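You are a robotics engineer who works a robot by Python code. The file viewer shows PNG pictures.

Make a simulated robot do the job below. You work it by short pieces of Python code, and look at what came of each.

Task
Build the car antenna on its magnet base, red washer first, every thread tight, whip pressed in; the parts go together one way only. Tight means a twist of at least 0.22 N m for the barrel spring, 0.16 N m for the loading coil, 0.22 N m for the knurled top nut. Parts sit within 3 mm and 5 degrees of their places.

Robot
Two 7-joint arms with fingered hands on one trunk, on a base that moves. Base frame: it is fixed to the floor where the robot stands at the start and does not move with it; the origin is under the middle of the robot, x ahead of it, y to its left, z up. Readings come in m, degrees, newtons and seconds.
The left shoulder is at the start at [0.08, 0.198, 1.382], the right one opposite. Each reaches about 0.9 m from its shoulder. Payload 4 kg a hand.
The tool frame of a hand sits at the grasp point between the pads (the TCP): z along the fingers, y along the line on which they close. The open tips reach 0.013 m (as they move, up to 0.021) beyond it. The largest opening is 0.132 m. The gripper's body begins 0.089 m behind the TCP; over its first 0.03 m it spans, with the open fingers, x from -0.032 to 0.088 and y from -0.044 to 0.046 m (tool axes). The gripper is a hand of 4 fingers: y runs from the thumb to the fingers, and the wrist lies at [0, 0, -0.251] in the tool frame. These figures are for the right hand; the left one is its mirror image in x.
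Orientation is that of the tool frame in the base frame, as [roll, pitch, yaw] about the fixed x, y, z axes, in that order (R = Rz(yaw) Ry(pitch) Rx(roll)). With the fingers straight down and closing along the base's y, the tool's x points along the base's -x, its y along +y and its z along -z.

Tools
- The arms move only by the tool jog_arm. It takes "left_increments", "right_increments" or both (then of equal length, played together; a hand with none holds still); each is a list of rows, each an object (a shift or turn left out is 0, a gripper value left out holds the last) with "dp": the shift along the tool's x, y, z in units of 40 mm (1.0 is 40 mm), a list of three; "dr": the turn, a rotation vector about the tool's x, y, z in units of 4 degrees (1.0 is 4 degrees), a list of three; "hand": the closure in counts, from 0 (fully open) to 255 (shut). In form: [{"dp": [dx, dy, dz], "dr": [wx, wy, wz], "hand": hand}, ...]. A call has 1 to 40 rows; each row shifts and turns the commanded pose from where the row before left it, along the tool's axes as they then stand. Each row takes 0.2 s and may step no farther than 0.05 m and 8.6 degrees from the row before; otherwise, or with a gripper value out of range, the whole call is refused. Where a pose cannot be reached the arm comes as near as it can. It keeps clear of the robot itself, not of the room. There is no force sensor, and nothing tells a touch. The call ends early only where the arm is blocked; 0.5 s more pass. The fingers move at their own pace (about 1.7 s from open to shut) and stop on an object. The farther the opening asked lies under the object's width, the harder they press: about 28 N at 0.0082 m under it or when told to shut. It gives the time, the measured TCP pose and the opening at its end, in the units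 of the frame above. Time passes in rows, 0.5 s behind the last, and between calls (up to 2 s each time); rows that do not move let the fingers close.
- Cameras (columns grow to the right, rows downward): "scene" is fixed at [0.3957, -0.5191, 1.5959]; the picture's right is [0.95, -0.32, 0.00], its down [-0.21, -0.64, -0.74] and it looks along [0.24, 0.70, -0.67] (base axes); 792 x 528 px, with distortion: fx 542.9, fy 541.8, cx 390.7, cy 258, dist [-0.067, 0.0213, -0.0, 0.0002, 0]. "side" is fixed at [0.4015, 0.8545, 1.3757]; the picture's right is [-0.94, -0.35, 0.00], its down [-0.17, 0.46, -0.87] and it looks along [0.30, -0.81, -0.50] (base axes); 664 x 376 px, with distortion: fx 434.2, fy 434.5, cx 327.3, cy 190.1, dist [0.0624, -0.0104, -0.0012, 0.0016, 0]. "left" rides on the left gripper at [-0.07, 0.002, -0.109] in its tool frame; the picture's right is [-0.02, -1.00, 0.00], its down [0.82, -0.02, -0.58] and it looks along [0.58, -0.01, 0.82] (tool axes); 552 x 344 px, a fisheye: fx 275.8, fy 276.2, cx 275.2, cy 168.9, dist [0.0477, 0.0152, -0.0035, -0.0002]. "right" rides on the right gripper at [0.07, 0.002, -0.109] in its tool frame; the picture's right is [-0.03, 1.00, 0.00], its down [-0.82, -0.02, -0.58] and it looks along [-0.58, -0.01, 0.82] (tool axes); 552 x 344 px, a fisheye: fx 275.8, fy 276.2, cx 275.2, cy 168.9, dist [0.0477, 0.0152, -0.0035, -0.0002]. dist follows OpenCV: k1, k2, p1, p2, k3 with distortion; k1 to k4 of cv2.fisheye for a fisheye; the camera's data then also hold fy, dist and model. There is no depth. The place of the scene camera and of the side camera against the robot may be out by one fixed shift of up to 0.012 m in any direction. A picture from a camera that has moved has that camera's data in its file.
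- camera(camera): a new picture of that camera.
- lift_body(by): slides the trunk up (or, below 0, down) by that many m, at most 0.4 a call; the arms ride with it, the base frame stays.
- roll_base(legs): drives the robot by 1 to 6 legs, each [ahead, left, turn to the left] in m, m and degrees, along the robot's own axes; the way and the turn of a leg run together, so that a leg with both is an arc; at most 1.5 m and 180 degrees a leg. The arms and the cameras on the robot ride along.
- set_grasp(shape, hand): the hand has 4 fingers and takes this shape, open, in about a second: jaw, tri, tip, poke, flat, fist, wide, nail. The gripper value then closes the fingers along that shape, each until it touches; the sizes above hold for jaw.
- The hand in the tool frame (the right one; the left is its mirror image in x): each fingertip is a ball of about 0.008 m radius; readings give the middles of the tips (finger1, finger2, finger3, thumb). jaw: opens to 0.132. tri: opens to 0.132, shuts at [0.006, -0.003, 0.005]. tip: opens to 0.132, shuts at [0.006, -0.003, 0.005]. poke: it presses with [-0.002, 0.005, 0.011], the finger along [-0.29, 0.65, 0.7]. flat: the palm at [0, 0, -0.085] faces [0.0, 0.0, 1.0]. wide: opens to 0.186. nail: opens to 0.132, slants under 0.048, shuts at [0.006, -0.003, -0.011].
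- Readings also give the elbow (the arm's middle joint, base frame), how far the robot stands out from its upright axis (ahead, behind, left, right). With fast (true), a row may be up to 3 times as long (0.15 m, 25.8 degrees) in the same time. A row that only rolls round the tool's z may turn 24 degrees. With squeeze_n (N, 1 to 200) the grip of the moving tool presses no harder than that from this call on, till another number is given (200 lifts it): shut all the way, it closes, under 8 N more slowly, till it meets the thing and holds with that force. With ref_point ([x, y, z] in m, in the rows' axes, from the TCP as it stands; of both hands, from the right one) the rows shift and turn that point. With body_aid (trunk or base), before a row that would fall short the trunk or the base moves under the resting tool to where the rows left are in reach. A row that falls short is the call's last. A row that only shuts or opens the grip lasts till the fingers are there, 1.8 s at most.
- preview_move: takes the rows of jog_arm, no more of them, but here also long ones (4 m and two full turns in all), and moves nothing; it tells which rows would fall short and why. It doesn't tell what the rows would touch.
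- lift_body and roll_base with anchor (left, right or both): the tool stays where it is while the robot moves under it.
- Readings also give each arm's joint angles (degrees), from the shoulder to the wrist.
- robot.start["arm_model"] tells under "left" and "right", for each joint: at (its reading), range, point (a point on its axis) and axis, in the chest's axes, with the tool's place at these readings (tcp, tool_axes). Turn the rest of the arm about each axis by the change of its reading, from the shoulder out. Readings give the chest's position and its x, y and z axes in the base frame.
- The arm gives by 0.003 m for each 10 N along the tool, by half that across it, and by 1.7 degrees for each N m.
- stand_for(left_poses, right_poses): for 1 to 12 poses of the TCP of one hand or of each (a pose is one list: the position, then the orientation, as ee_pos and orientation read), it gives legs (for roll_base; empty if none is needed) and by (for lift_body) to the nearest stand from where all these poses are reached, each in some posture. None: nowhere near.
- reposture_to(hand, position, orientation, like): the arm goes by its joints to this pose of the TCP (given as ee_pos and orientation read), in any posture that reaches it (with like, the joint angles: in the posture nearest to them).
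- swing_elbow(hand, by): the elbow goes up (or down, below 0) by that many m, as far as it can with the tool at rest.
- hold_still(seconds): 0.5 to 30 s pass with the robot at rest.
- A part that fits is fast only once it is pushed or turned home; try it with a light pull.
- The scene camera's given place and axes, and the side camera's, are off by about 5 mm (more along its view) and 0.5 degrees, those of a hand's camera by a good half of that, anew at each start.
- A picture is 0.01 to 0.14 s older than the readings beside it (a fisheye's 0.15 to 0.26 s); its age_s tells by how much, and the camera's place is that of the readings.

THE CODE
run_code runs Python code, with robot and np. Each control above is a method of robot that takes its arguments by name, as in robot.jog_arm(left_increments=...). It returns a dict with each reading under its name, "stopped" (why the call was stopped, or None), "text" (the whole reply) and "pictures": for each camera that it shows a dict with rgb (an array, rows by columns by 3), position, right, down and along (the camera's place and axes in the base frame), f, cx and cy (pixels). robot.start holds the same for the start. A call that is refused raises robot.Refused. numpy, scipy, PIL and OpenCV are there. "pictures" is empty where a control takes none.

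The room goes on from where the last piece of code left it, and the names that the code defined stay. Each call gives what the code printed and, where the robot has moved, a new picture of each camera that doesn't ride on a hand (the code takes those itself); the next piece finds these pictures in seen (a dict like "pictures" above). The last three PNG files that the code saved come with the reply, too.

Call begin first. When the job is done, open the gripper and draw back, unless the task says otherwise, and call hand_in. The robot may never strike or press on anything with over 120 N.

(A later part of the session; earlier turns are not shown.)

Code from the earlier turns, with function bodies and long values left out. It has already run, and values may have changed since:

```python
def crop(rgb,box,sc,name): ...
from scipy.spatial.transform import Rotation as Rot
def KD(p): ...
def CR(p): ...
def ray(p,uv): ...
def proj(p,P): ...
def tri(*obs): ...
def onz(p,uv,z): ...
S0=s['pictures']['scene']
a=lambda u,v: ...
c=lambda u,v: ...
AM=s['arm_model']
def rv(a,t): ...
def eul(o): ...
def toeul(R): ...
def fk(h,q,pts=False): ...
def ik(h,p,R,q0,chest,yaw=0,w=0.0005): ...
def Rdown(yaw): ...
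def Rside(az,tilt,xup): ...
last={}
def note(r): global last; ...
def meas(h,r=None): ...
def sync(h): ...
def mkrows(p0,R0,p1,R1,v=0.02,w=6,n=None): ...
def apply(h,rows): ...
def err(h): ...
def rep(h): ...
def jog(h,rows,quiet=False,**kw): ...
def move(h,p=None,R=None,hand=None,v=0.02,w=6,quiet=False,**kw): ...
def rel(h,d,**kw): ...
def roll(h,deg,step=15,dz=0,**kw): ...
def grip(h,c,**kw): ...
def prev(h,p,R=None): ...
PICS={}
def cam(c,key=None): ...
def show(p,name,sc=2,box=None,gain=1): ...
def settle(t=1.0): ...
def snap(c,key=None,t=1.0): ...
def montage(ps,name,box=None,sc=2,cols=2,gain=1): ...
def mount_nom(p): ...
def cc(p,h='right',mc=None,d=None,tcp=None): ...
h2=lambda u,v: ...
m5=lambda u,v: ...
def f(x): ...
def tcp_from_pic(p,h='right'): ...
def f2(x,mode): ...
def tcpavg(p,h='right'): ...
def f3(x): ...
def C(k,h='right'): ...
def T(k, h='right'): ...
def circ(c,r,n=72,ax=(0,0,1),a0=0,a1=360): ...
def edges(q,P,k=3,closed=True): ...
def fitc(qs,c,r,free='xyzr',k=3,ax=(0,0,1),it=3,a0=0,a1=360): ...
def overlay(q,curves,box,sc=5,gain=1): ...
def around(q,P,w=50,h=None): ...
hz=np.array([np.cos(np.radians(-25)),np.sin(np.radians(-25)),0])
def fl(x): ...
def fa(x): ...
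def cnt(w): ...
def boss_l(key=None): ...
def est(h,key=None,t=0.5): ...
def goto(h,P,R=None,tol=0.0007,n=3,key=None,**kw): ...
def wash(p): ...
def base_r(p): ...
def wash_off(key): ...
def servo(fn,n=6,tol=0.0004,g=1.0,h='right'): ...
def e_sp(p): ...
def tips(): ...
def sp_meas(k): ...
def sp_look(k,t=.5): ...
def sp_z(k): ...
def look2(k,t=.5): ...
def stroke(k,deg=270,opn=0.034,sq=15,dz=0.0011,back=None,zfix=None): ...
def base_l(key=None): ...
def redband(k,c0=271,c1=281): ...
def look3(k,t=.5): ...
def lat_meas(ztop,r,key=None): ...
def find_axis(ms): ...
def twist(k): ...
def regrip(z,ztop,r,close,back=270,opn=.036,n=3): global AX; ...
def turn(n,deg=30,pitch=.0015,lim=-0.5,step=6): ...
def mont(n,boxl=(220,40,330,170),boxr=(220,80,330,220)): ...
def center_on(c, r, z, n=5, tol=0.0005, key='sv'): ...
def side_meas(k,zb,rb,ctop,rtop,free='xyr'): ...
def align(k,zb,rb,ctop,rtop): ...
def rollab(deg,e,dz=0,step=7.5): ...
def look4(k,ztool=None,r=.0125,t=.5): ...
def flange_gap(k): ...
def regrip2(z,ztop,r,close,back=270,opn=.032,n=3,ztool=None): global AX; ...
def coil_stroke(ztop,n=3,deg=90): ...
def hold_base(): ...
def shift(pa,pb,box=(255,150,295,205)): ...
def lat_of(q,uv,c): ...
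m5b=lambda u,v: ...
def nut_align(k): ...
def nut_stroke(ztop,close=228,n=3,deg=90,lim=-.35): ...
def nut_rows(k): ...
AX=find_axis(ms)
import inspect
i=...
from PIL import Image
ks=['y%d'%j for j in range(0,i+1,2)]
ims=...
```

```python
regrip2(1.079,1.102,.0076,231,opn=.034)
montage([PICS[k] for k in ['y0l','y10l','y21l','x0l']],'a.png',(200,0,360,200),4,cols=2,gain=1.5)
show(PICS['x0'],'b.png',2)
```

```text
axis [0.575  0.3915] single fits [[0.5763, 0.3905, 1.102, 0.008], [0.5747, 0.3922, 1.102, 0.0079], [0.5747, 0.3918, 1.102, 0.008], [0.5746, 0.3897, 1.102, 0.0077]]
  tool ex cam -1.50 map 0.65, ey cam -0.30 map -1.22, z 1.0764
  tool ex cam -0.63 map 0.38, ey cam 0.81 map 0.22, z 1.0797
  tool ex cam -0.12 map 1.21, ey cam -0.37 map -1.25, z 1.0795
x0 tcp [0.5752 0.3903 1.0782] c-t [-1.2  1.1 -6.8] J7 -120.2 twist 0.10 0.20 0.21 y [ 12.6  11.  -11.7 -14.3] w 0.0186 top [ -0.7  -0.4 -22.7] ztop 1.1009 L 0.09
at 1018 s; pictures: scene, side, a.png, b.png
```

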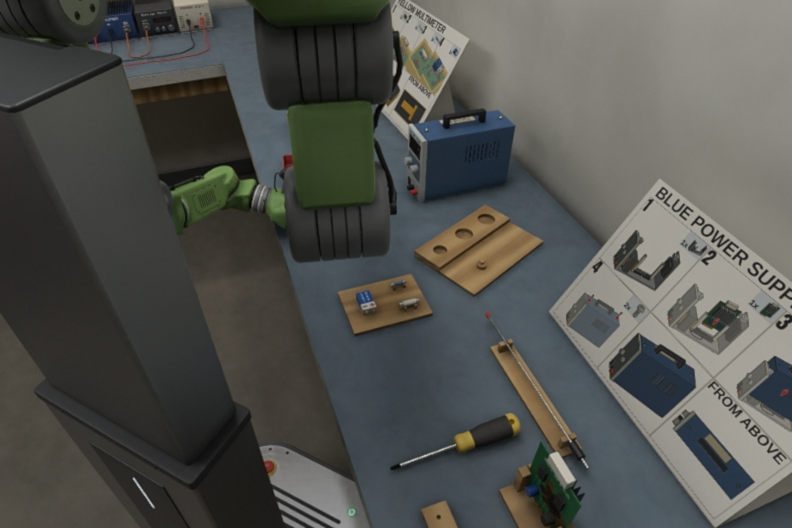

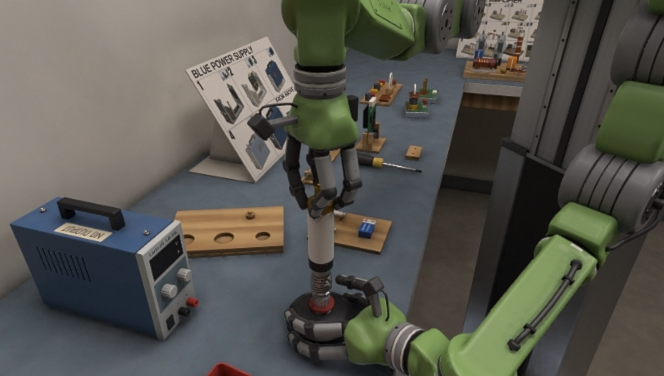

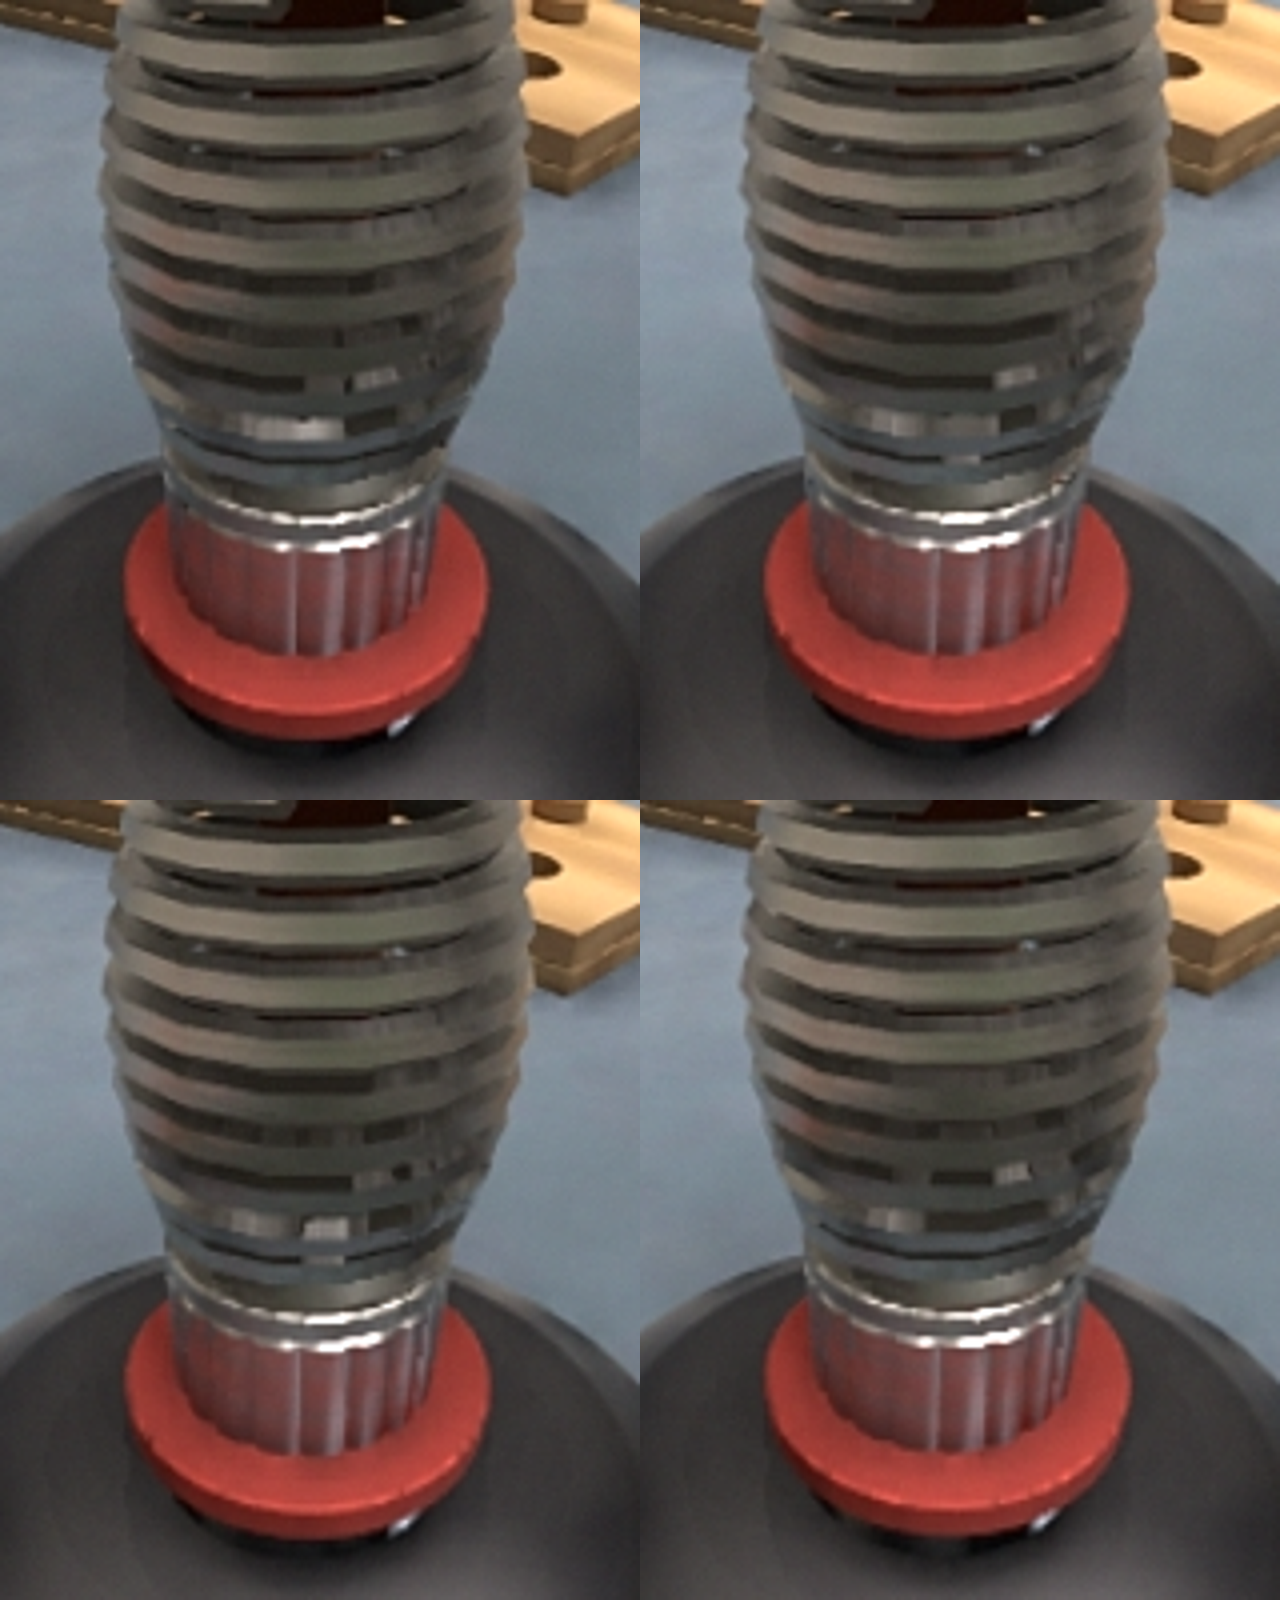

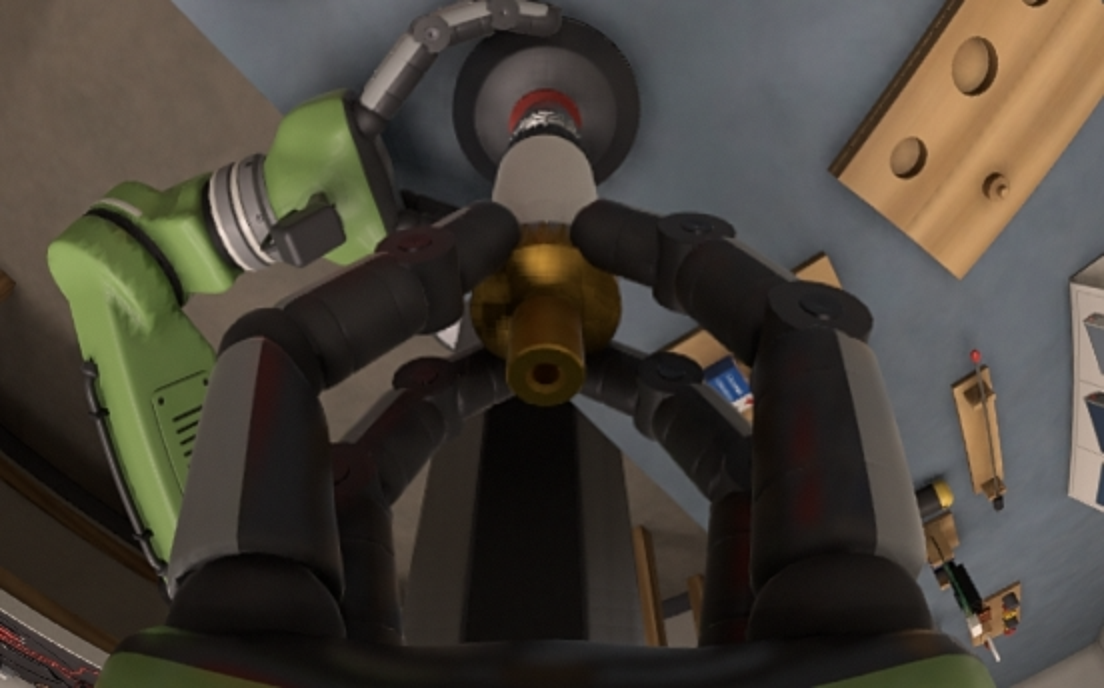

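```python
print(twist('x0'))
for i in range(1,26):
    roll('right',10,quiet=True);look4('z%d'%i);tw=twist('z%d'%i);print('tw %.2f'%tw)
    if tw<-0.42: break
show(PICS['z%d'%i],'a.png',2);show(PICS['z%dl'%i],'b.png',2)
```

```text
0.2033038389342749
z1 tcp [0.5746 0.3898 1.0781] c-t [-0.5  1.6 -6.7] J7 -111.5 twist -0.10 -0.00 -0.06 y [ 12.6  11.  -11.7 -14.3] w 0.0186  L 0.09
tw -0.03
z2 tcp [0.5746 0.39   1.0785] c-t [-0.5  1.4 -7.1] J7 -102.7 twist 0.00 -0.10 -0.05 y [ 12.6  11.  -11.7 -13.3] w 0.0178  L 0.09
tw -0.07
z3 tcp [0.5747 0.3906 1.0781] c-t [-0.6  0.8 -6.7] J7 -94.4 twist -0.40 -0.20 -0.25 y [ 12.6  11.  -11.7 -13.3] w 0.0177  L 0.09
tw -0.22
z4 tcp [0.5753 0.3909 1.0782] c-t [-1.2  0.5 -6.8] J7 -85.4 twist 0.00 0.00 -0.03 y [ 12.6  11.  -11.7 -13.3] w 0.0177  L 0.09
tw -0.02
z5 tcp [0.5746 0.3913 1.0784] c-t [-0.5  0.1 -7. ] J7 -76.8 twist 0.00 0.10 0.05 y [ 12.6  10.9 -11.7 -13.3] w 0.0174  L 0.08
tw 0.07
z6 tcp [0.5751 0.3915 1.0786] c-t [-1.  -0.1 -7.2] J7 -68.5 twist -0.00 -0.00 -0.04 y [ 14.4  11.3 -11.7 -13.3] w 0.0181  L 0.08
tw -0.02
z7 tcp [0.5745 0.3909 1.0786] c-t [-0.5  0.5 -7.2] J7 -58.2 twist -0.10 -0.20 -0.16 y [ 13.2  11.3 -11.7 -13.3] w 0.0181  L 0.28
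tw -0.18
z8 tcp [0.5755 0.3914 1.0783] c-t [-1.4  0.  -6.9] J7 -48.0 twist -0.20 -0.20 -0.29 y [ 12.8  11.2 -11.7 -13.3] w 0.0181  L 0.27
tw -0.25
z9 tcp [0.576  0.3917 1.0787] c-t [-1.9 -0.3 -7.3] J7 -39.7 twist -0.40 -0.50 -0.37 y [ 12.8  11.5 -11.7 -13.3] w 0.0182  L 0.66
tw -0.43
at 1028 s; pictures: scene, side, a.png, b.png
```

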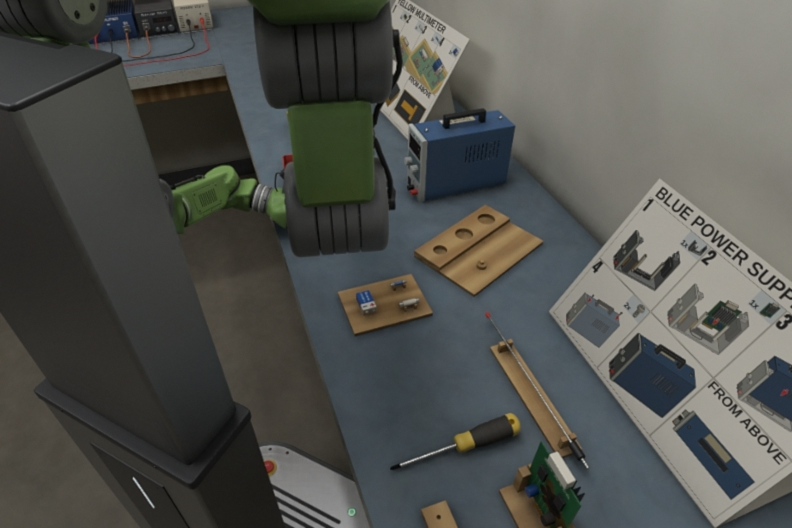

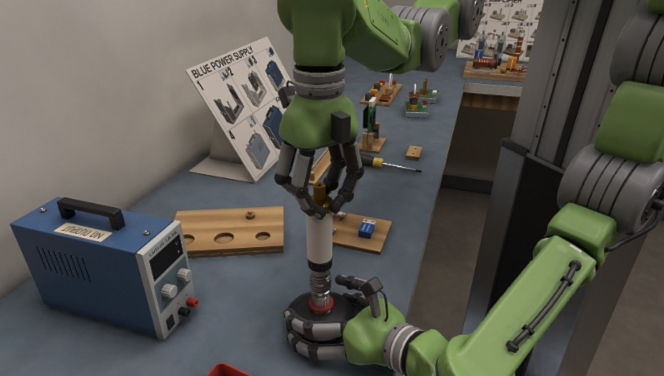

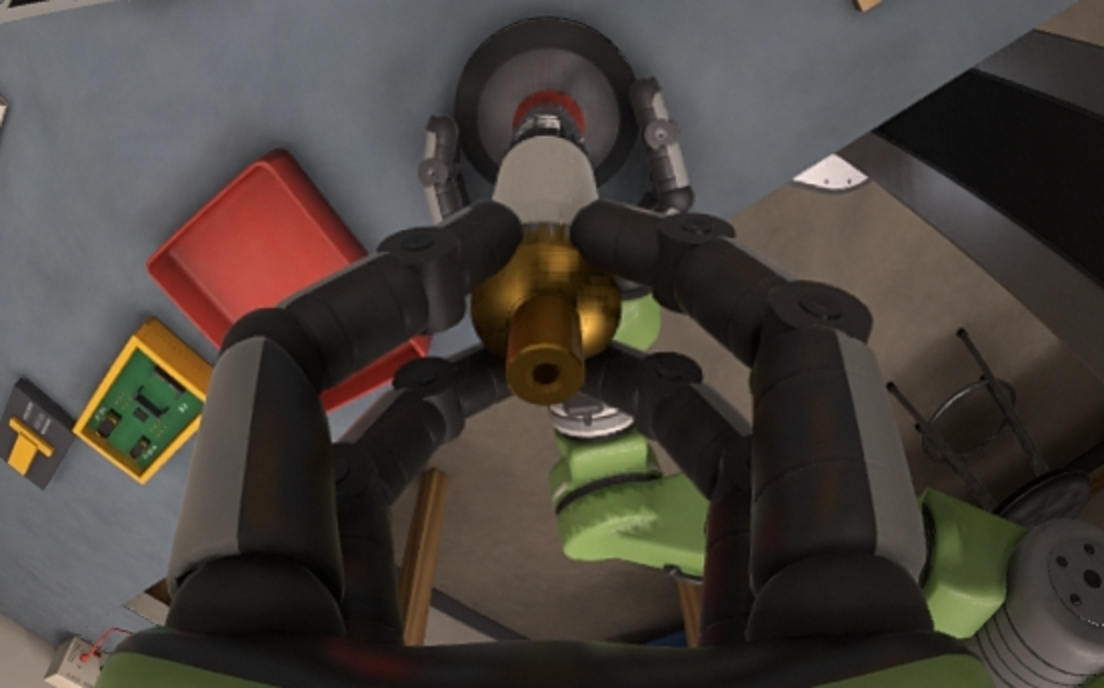

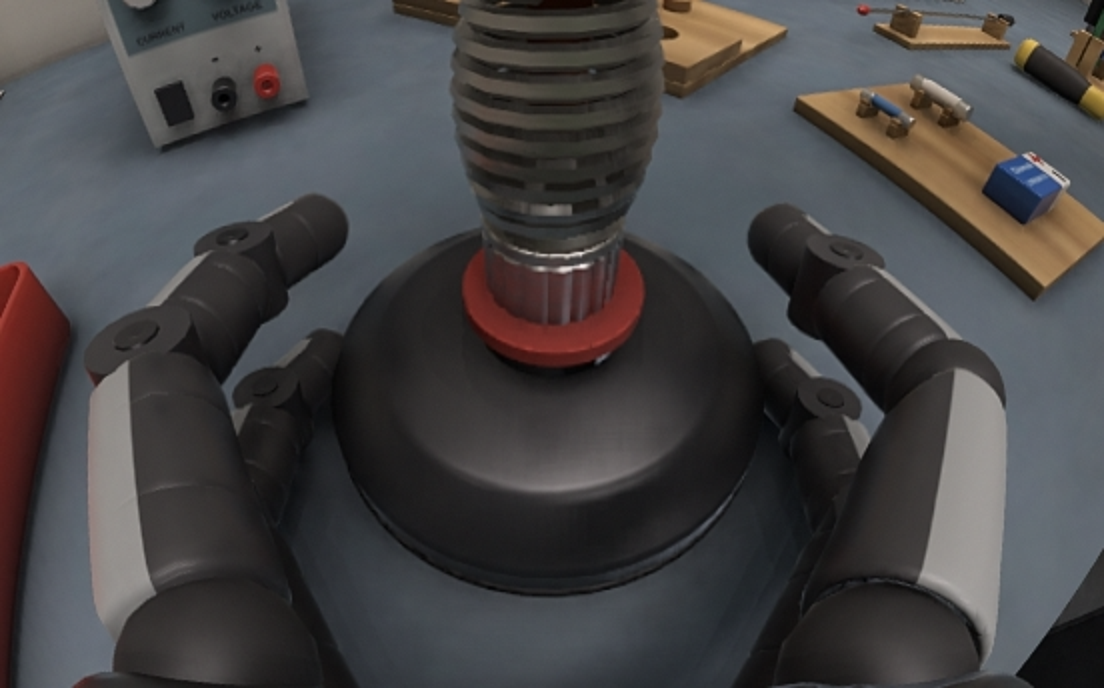

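```python
for i in range(10,15):
    roll('right',3,quiet=True);look4('z%d'%i,t=1);tw=twist('z%d'%i);print('tw %.2f'%tw, 'bg shift left', shift(PICS['z5l'],PICS['z%dl'%i],(20,0,160,80)))
    if tw<-0.68: break
montage([PICS[k] for k in ['z5l','z9l','z10l','z%dl'%i]],'a.png',(200,0,360,200),3,cols=4,gain=1.5)
montage([PICS[k] for k in ['z5','z8','z9','z%d'%i]],'b.png',(230,95,320,215),4,cols=4,gain=1.8)
```

```text
z10 tcp [0.5756 0.3913 1.0785] c-t [-1.5  0.1 -7.1] J7 -35.8 twist -0.60 -0.50 -0.41 y [ 13.1  11.5 -11.7 -13.3] w 0.0182  L 0.56
Traceback (most recent call last):
  File "code102", line 2, in <module>
    roll('right',3,quiet=True);look4('z%d'%i,t=1);tw=twist('z%d'%i);print('tw %.2f'%tw, 'bg shift left', shift(PICS['z5l'],PICS['z%dl'%i],(20,0,160,80)))
                                                                                                         ~~~~~^^^^^^^^^^^^^^^^^^^^^^^^^^^^^^^^^^^^^^^^^^
  File "code86", line 5, in shift
    x0,y0,x1,y1=np.array(box)*4;m=cv2.matchTemplate(b[y0-32:y1+32,x0-32:x1+32],a[y0:y1,x0:x1],cv2.TM_CCOEFF_NORMED);_,v,_,l=cv2.minMaxLoc(m);return (np.array(l)-32)/4,round(v,2)
                                  ~~~~~~~~~~~~~~~~~^^^^^^^^^^^^^^^^^^^^^^^^^^^^^^^^^^^^^^^^^^^^^^^^^^^^^^^^^^^^^^^^
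cv2.error: OpenCV(4.12.0) /io/opencv/modules/imgproc/src/templmatch.cpp:1179: error: (-215:Assertion failed) _img.size().height <= _templ.size().height && _img.size().width <= _templ.size().width in function 'matchTemplate'
at 1029 s; pictures: scene, side
```

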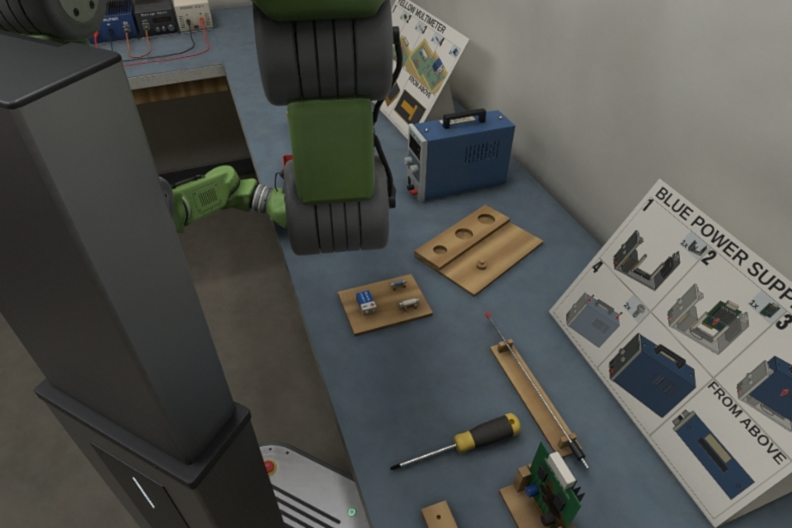

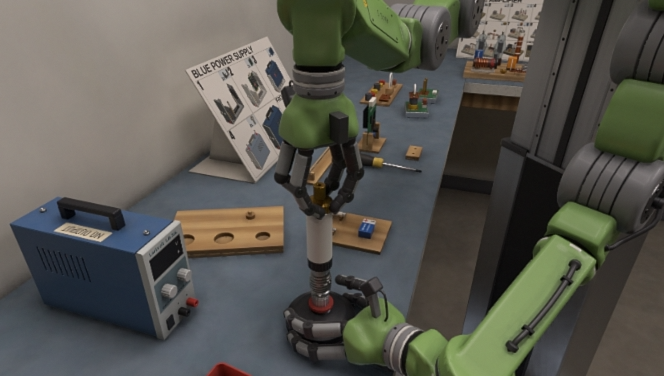

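```python
for k in ['z2','z5','z7','z8','z9','z10']: print(k,'%.2f'%twist(k),shift(PICS['z4l'],PICS[k+'l'],(60,10,160,70)),shift(PICS['z4l'],PICS[k+'l'],(400,40,540,110)))
for i in range(11,15):
    roll('right',3,quiet=True);look4('z%d'%i,t=1);tw=twist('z%d'%i);print('tw %.2f'%tw, 'bg shift left', shift(PICS['z4l'],PICS['z%dl'%i],(60,10,160,70)),shift(PICS['z4l'],PICS['z%dl'%i],(400,40,540,110)))
    if tw<-0.68: break
montage([PICS[k] for k in ['z5l','z9l','z10l','z%dl'%i]],'a.png',(200,0,360,200),2.5,cols=4,gain=1.5)
montage([PICS[k] for k in ['z5','z8','z9','z%d'%i]],'b.png',(230,95,320,215),4,cols=4,gain=1.8)
```

```text
z2 -0.07 (array([0., 0.]), 0.98) (array([0., 0.]), 1.0)
z5 0.07 (array([-0.25,  0.5 ]), 0.98) (array([0., 0.]), 1.0)
z7 -0.18 (array([-0.75,  0.5 ]), 0.98) (array([-0.25, -0.25]), 0.99)
z8 -0.25 (array([-1.,  1.]), 0.98) (array([-0.5, -0.5]), 0.99)
z9 -0.43 (array([-1.75,  1.  ]), 0.98) (array([-1.  , -0.75]), 0.99)
z10 -0.46 (array([-1.75,  1.5 ]), 0.98) (array([-1.  , -0.75]), 0.99)
z11 tcp [0.5757 0.3914 1.0787] c-t [-1.6  0.  -7.3] J7 -33.4 twist -0.70 -0.60 -0.53 y [ 12.5  11.5 -11.7 -13.3] w 0.0178  L 0.86
tw -0.56 bg shift left (array([-2.  ,  1.25]), 0.96) (array([-1.25, -1.  ]), 0.99)
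z12 tcp [0.5758 0.3915 1.0788] c-t [-1.7 -0.1 -7.4] J7 -29.5 twist -0.60 -0.60 -0.63 y [ 12.5  11.5 -11.7 -13.3] w 0.0181  L 0.66
tw -0.62 bg shift left (array([-2.  ,  1.25]), 0.97) (array([-1.25, -0.75]), 0.99)
z13 tcp [0.5759 0.3913 1.0787] c-t [-1.9  0.1 -7.3] J7 -27.2 twist -0.90 -0.80 -0.82 y [ 12.5  11.5 -11.7 -13.3] w 0.0181  L 0.76
tw -0.81 bg shift left (array([-2.25,  1.5 ]), 0.98) (array([-1.25, -0.75]), 0.99)
at 1034 s; pictures: scene, side, a.png, b.png
```

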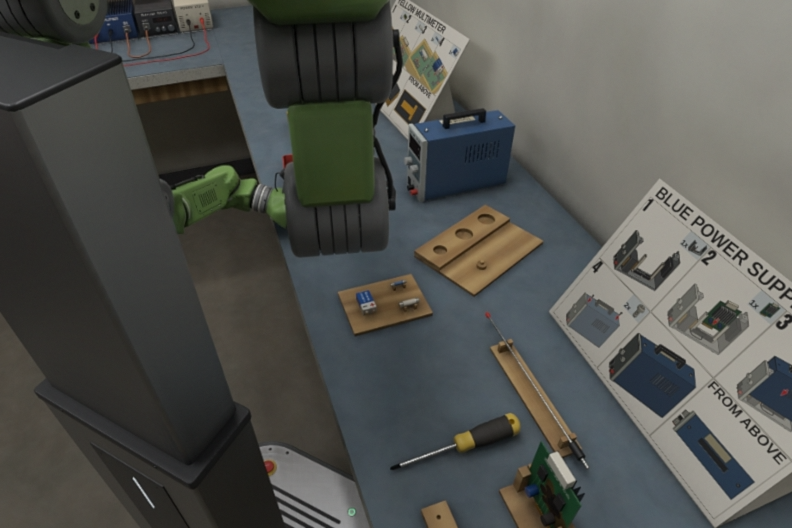

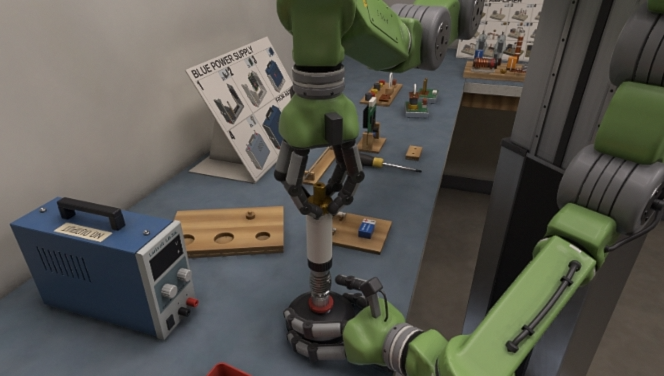

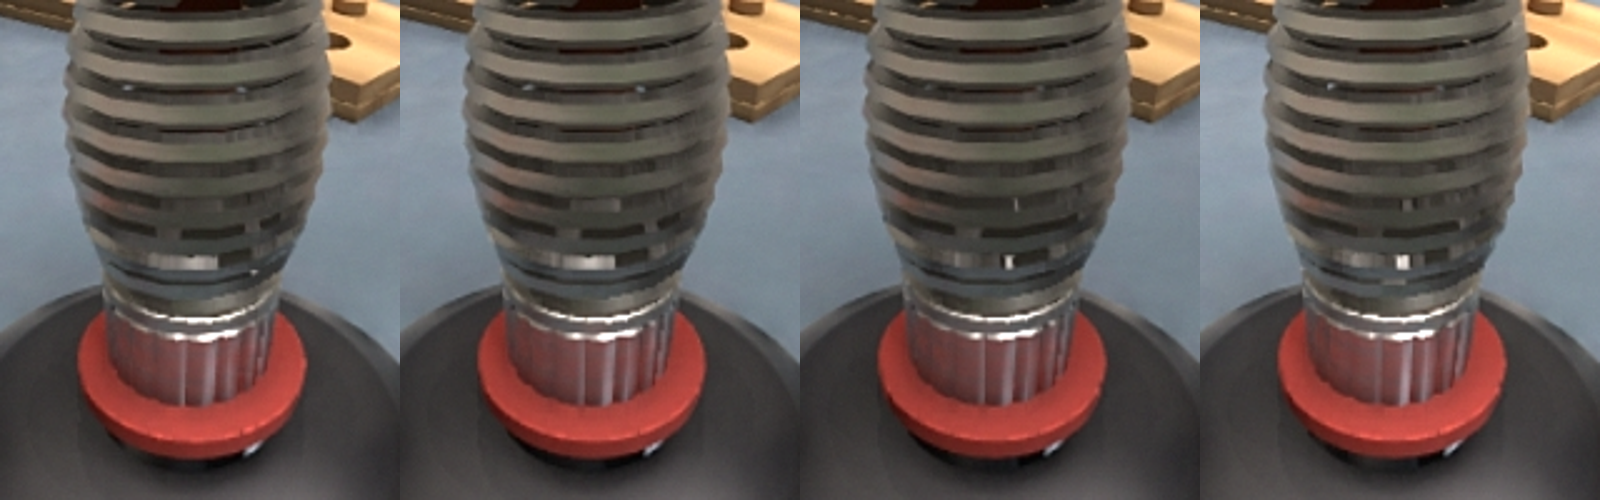

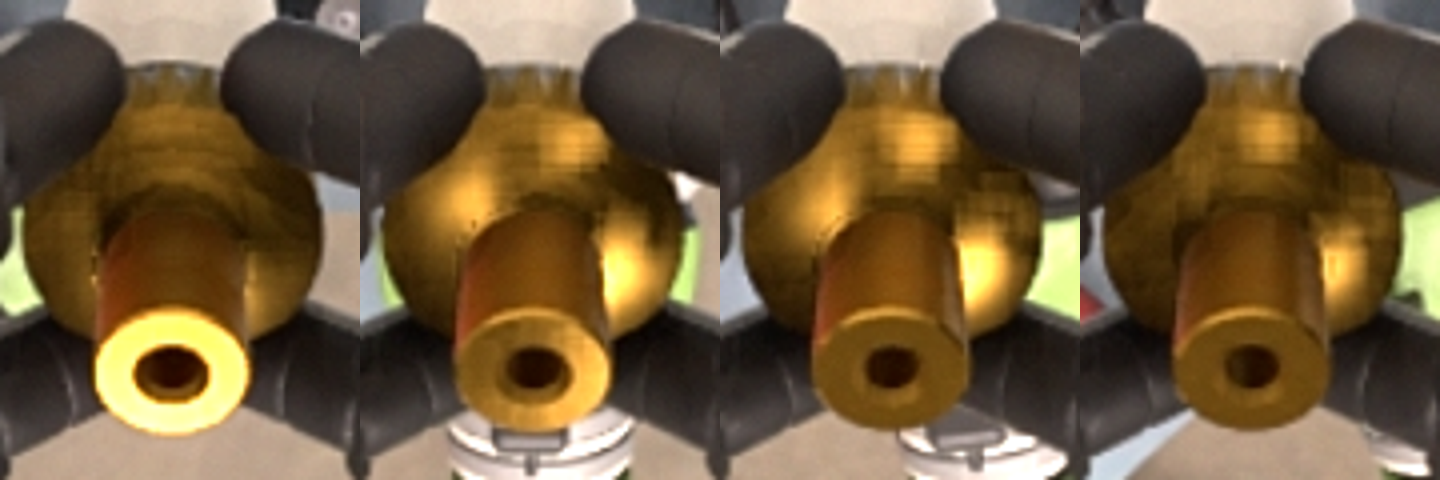

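```python
roll('right',-0.7,quiet=True);grip('right',cnt(.045),quiet=True);look4('z20')
rel('right',[0,0,0.062],quiet=True)
p=snap('right','nt1');rep('right')
show(p,'a.png',2)
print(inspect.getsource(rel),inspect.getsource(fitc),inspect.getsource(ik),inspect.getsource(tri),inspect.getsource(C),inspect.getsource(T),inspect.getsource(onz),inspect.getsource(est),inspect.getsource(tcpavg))
```

```text
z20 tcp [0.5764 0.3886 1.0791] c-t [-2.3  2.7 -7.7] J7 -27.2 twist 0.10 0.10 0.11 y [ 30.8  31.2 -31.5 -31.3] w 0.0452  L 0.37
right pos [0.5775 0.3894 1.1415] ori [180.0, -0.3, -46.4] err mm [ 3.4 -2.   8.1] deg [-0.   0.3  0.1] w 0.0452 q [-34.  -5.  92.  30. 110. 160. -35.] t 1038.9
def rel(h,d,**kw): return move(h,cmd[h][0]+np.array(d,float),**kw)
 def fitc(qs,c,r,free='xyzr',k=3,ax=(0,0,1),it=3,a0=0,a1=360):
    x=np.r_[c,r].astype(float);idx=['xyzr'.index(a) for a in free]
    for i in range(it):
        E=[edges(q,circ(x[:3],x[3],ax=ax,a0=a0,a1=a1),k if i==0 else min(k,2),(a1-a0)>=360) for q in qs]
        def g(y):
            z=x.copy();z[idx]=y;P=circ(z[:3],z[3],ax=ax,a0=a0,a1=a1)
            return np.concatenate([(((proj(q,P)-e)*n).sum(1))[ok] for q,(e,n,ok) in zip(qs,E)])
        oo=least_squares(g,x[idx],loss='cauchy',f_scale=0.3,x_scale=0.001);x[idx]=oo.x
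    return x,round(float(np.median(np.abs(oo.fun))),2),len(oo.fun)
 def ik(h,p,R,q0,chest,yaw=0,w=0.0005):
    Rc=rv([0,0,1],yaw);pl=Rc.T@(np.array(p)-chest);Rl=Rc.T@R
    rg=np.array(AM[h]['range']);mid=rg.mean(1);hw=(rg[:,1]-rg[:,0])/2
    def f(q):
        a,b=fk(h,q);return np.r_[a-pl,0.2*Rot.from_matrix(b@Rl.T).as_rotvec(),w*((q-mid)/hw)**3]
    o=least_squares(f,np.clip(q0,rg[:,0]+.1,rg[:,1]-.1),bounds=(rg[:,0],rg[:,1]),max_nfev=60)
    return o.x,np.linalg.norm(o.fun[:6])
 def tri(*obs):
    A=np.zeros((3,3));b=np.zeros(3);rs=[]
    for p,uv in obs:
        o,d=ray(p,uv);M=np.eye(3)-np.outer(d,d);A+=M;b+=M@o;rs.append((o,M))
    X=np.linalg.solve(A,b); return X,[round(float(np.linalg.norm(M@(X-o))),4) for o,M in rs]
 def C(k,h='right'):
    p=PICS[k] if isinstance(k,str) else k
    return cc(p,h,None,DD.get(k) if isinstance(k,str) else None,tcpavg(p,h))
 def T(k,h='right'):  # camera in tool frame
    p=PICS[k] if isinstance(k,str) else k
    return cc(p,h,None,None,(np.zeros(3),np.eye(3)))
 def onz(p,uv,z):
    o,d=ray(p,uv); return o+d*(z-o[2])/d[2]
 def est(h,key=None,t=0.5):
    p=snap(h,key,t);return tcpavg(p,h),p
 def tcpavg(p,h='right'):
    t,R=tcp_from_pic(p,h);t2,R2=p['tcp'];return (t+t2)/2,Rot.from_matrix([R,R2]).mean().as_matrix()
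at 1039 s; pictures: scene, side, a.png
```

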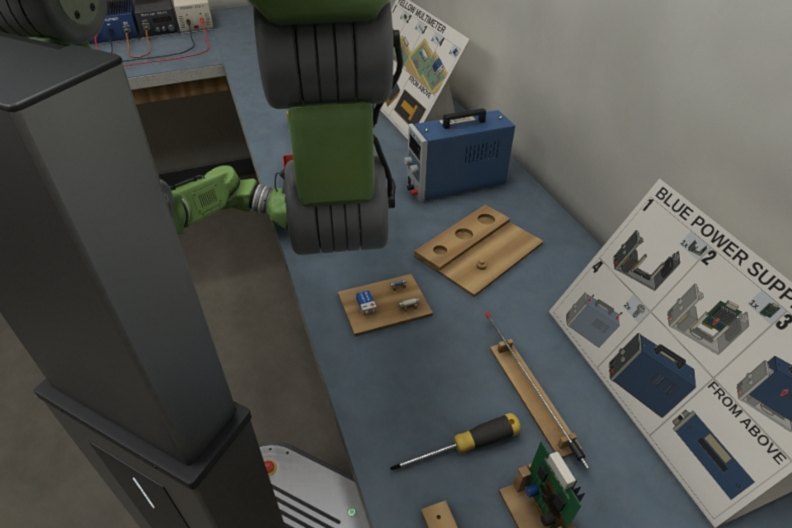

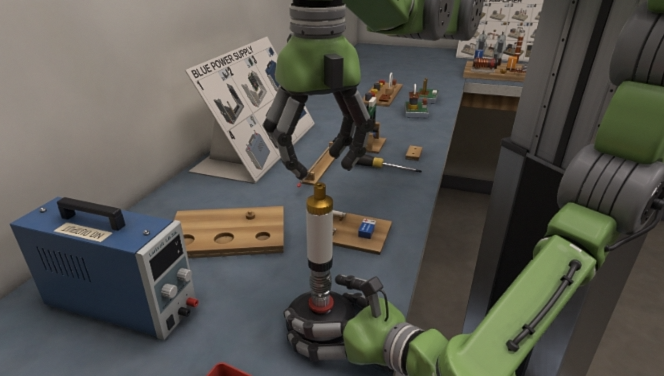

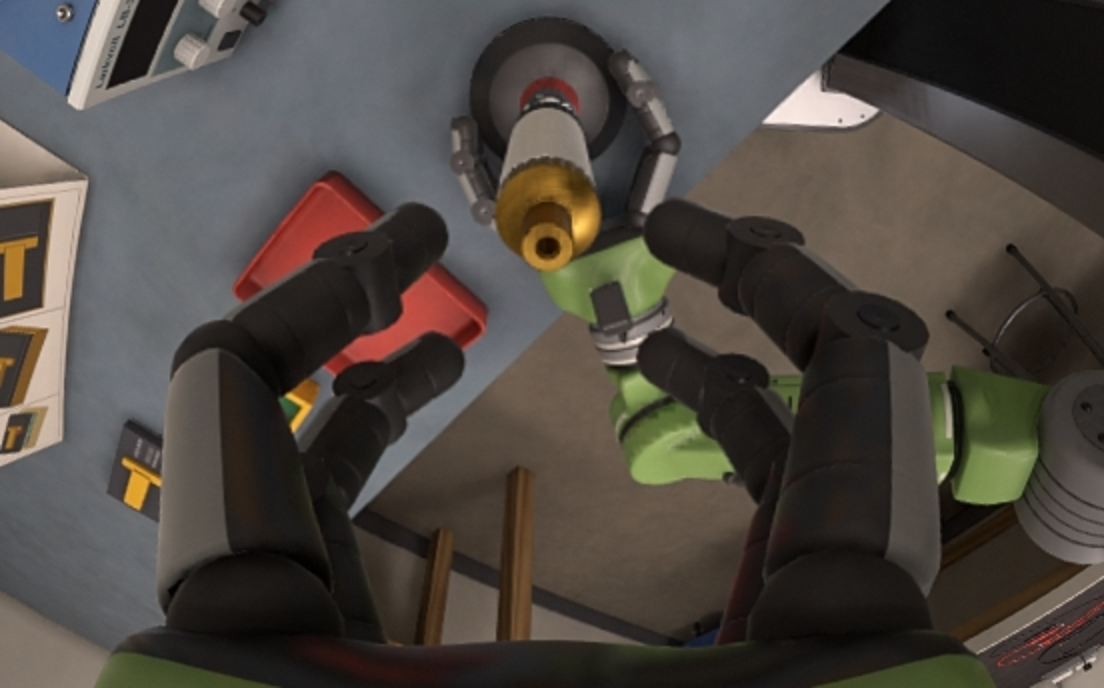

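```python
grip('left',0,quiet=True)
move('left',np.r_[AX,0.90]-0.04*hz,v=0.012,quiet=True)
move('left',np.r_[AX,0.975]-0.07*hz,quiet=True)
p1=snap('left','ob1')
move('left',np.r_[AX,1.075]-0.075*hz)
p2=snap('left','ob2');p3=cam('right','nt2')
show(p1,'a.png',2);show(p2,'b.png',2);show(p3,'c.png',2)
```

```text
left pos [0.5045 0.4241 1.0757] ori [179.8, 75.0, 154.8] err mm [-2.6  0.9  0.7] deg [-0.01 -0.    0.05] w 0.132 q [  31.  -26.   36.   90.  124. -130.   55.] t 1046.0
at 1047 s; pictures: scene, side, a.png, b.png, c.png
```

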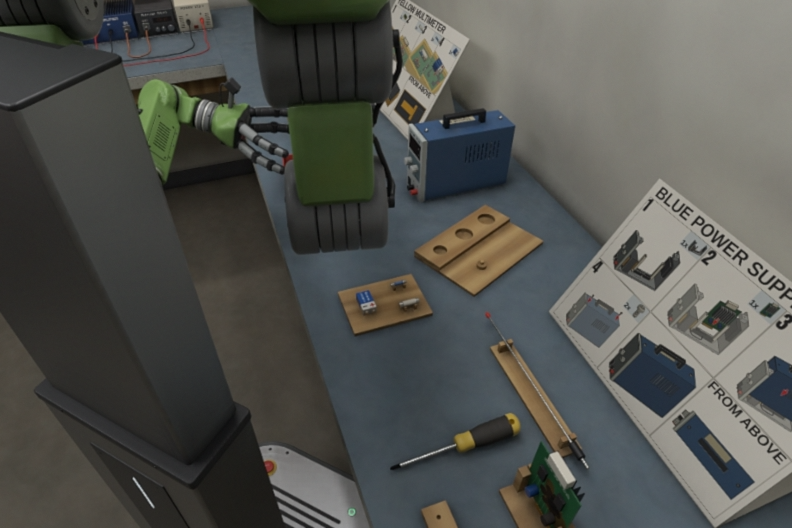

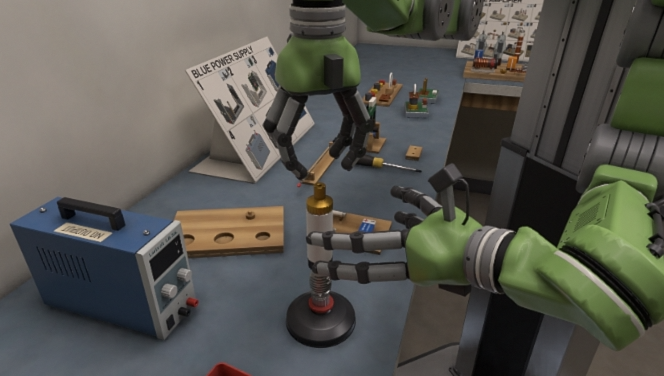

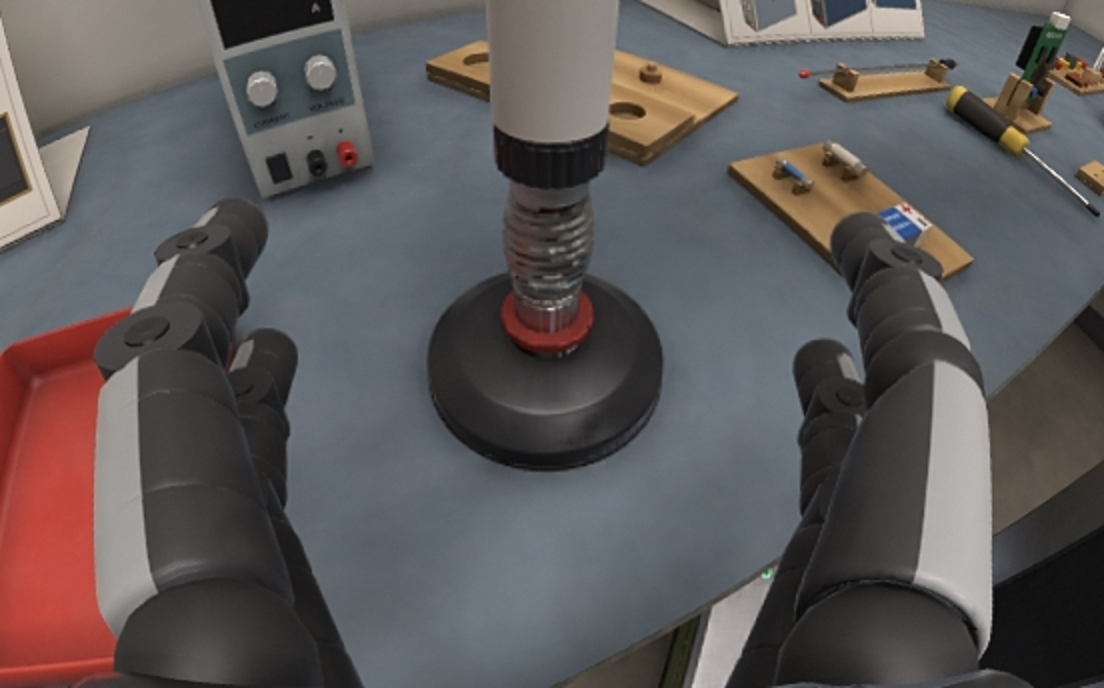

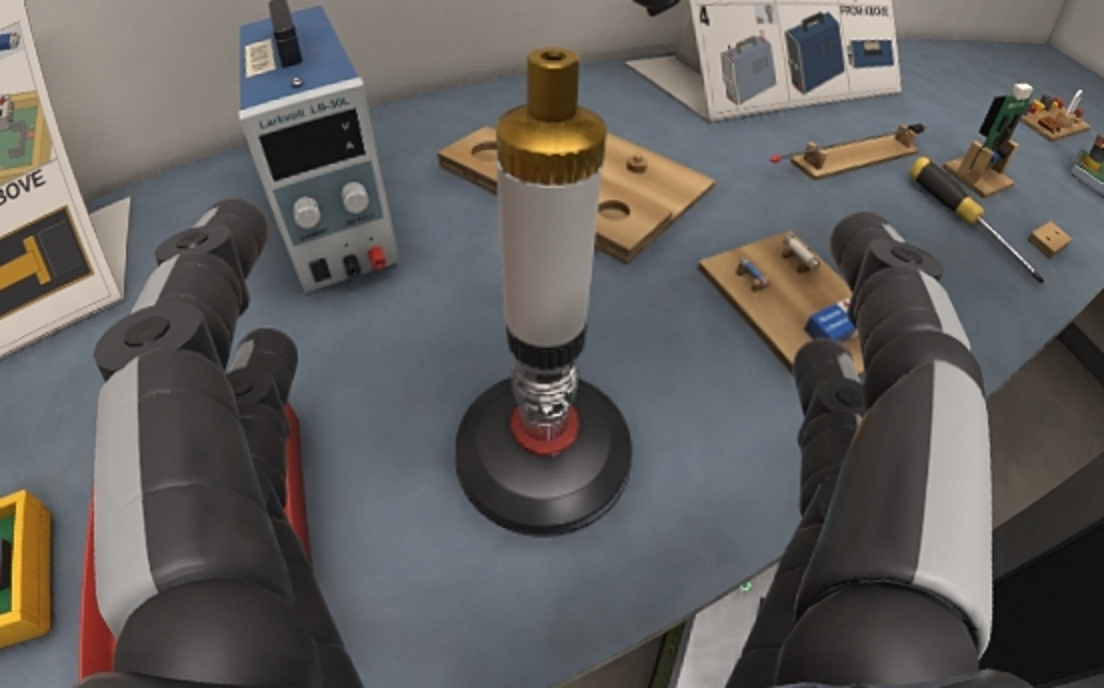

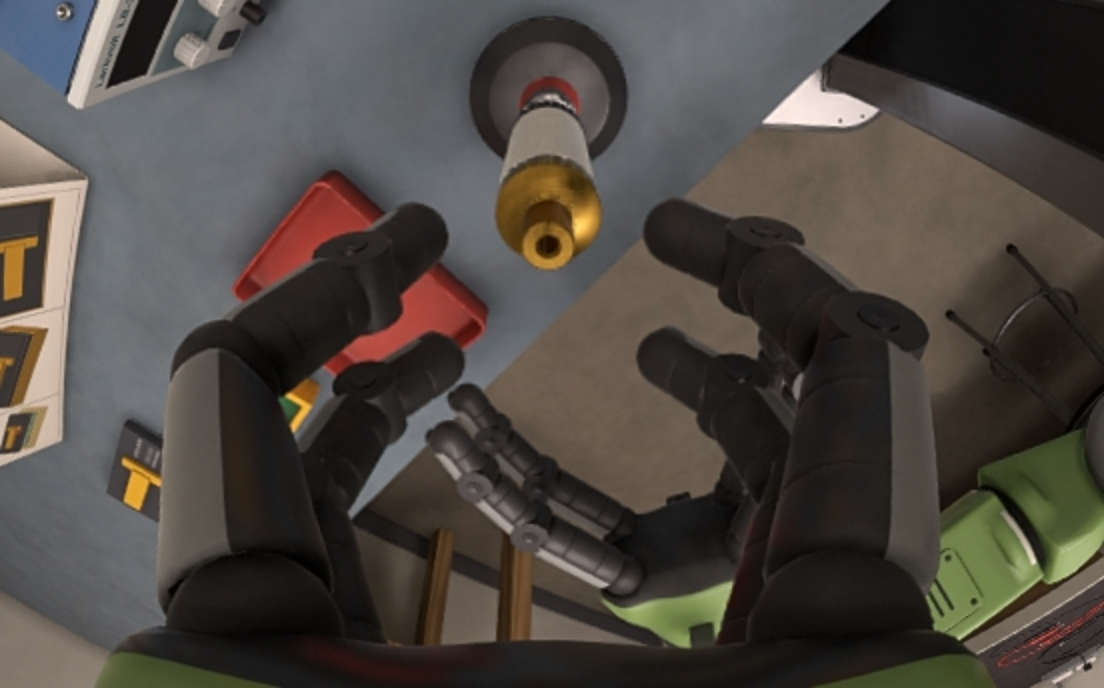

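```python
X,e=tri((C('ob2','left'),h2(553,57)),(C('nt2'),h2(548,244)));print(X,e)
print(fitc([C('nt2')],X,.0078,'xyr',k=3), fitc([C('nt2')],X,.0078,'xyz',k=3))
print(AM['right']['range'])
chest=np.array(last['chest position']);q0=np.array(last['right_joint angles']);print(chest,q0)
def elbow_of(h,q,chest,yaw=45):
    m=AM[h];P=np.array(m['point'],float);A=np.array(m['axis'],float);at=np.array(m['at'])
    R=np.eye(3);t=np.zeros(3);out=[]
    for i in range(7):
        out.append(R@P[i]+t)
        Ri=Rot.from_rotvec(A[i]/np.linalg.norm(A[i])*np.radians(q[i]-at[i])).as_matrix()
        t=t+R@(P[i]-Ri@P[i]);R=R@Ri
    return np.array([chest+rv([0,0,1],yaw)@o for o in out])
print(elbow_of('right',q0,chest).round(3),last['right_elbow'])
for z in (1.1,0.885):
    q,e=ik('right',[0.772,-0.2,z],Rdown(91),np.array([-30,-10,20,70,20,60,80.]),chest,45);print(z,q.round(0),round(e,4),elbow_of('right',q,chest)[3].round(3))
rng=np.random.default_rng(0);rg=np.array(AM['right']['range'])
for az in (70,90,110,130,150):
    sols=[]
    for i in range(10):
        q,e=ik('right',[0.576,0.391,1.14],Rside(az,0,1),rng.uniform(rg[:,0],rg[:,1])*.7,chest,45)
        if e<.001 and not any(np.abs(q-s).max()<15 for s in sols): sols.append(q);print(az,q.round(0),elbow_of('right',q,chest)[3].round(3))
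```

```text
[0.5779 0.39   1.1029] [0.0003, 0.0003]
(array([0.5775, 0.3909, 1.1029, 0.0075]), 0.15, 70) (array([0.5758, 0.3927, 1.0976, 0.0078]), 0.15, 70)
[[-107.0, 107.0], [-66.0, 124.0], [-26.0, 95.0], [2.0, 147.0], [-164.0, 164.0], [-164.0, 164.0], [-172.0, 172.0]]
[0.2951 0.0402 1.4291] [-33.9  -5.4  92.2  30.1 109.4 159.8 -35.3]
[[ 0.491 -0.045  1.529]
 [ 0.491 -0.045  1.429]
 [ 0.488 -0.06   1.262]
 [ 0.521  0.107  1.289]
 [ 0.54   0.208  1.301]
 [ 0.576  0.389  1.395]
 [ 0.576  0.389  1.325]] [0.5193, 0.107, 1.287]
1.1 [  74.  -45.   95.   69.   74. -164.   44.] 0.0055 [ 0.519 -0.06   1.23 ]
0.885 [-105.  -66.  -26.  121.  164.   57.  -45.] 0.1063 [ 0.771 -0.204  1.331]
70 [-45. -30.  10. 121. -54. -27. 156.] [ 0.491 -0.151  1.113]
70 [ -45.  -61.   63.   87.  -87.  -23. -171.] [ 0.491 -0.149  1.182]
70 [-45. -42.  32. 108. 104.  25. -28.] [ 0.491 -0.152  1.134]
90 [-20. -32.  15. 118.  75. -31.  33.] [ 0.447 -0.138  1.116]
90 [-20. -60.  63.  87. -96.  29. 171.] [ 0.448 -0.137  1.179]
90 [-20. -43.  35. 106.  82. -30.  25.] [ 0.447 -0.139  1.135]
110 [ -4. -38.  46.  90. 106. -72.  29.] [ 0.462 -0.078  1.135]
110 [ -4. -22.  16. 109. 102. -72.  36.] [ 0.463 -0.076  1.103]
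110 [  -4.  -45.   59.   80. -112.   71.  164.] [ 0.462 -0.078  1.156]
130 [   0.  -14.   30.   86. -123.  103.  159.] [ 0.519 -0.016  1.114]
130 [   0.  -19.   39.   79.  121. -103.   42.] [ 0.519 -0.017  1.126]
130 [   0.   -6.   15.   96.  121. -103.   46.] [ 0.52  -0.015  1.101]
130 [   0.  -27.   56.   65.  122. -103.   37.] [ 0.519 -0.017  1.151]
130 [   0.  -31.   66.   56. -122.  103.  149.] [ 0.52  -0.016  1.168]
150 [  -1.   -6.   52.   45.  138. -132.   49.] [0.58  0.047 1.172]
150 [  -1.   -0.   36.   60.  139. -132.   54.] [0.579 0.046 1.145]
150 [  -1.    5.   23.   70. -136.  131.  141.] [0.579 0.046 1.131]
150 [  -1.   -7.   54.   42. -138.  132.  132.] [0.58  0.047 1.176]
at 1047 s; pictures: none, as the robot has not moved
```

```python
def multi(h,P,R,n=14,ch=None,yaw=45):
    ch=chest if ch is None else ch
    rg=np.array(AM[h]['range']);sols=[]
    for i in range(n):
        q,e=ik(h,P,R,rng.uniform(rg[:,0],rg[:,1])*.8,ch,yaw)
        if e<.001 and not any(np.abs(q-s).max()<25 for s in sols): sols.append(q);print('  ',q.round(0),elbow_of(h,q,ch,yaw)[3].round(3))
    return sols
for z in (1.05,0.885):
    print(z);multi('right',[0.772,-0.19,z],Rdown(91),20)
print(robot.stand_for(right_poses=[[0.772,-0.19,0.885]+list(toeul(Rdown(91))),[0.772,-0.19,1.0]+list(toeul(Rdown(91)))])['text'])
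show(seen['scene'] if 'scene' in seen else S0,'a.png',4,(440,290,640,528))
```

```text
1.05
   [  72.  -41.   82.   75.   68. -157.   40.] [ 0.515 -0.057  1.199]
   [ 72. -40.  81.  76. 111. 159.  82.] [ 0.515 -0.057  1.197]
0.885
   [  72.  -30.   50.   76.   40. -119.   12.] [ 0.499 -0.049  1.138]
   [ 72. -16.  24.  95. 134. 128. 106.] [ 0.501 -0.049  1.106]
   [  72.  -14.   20.   97.   46. -129.   18.] [ 0.501 -0.049  1.103]
legs: []
by: 0.0
at 1047 s; pictures: scene, side, a.png
```

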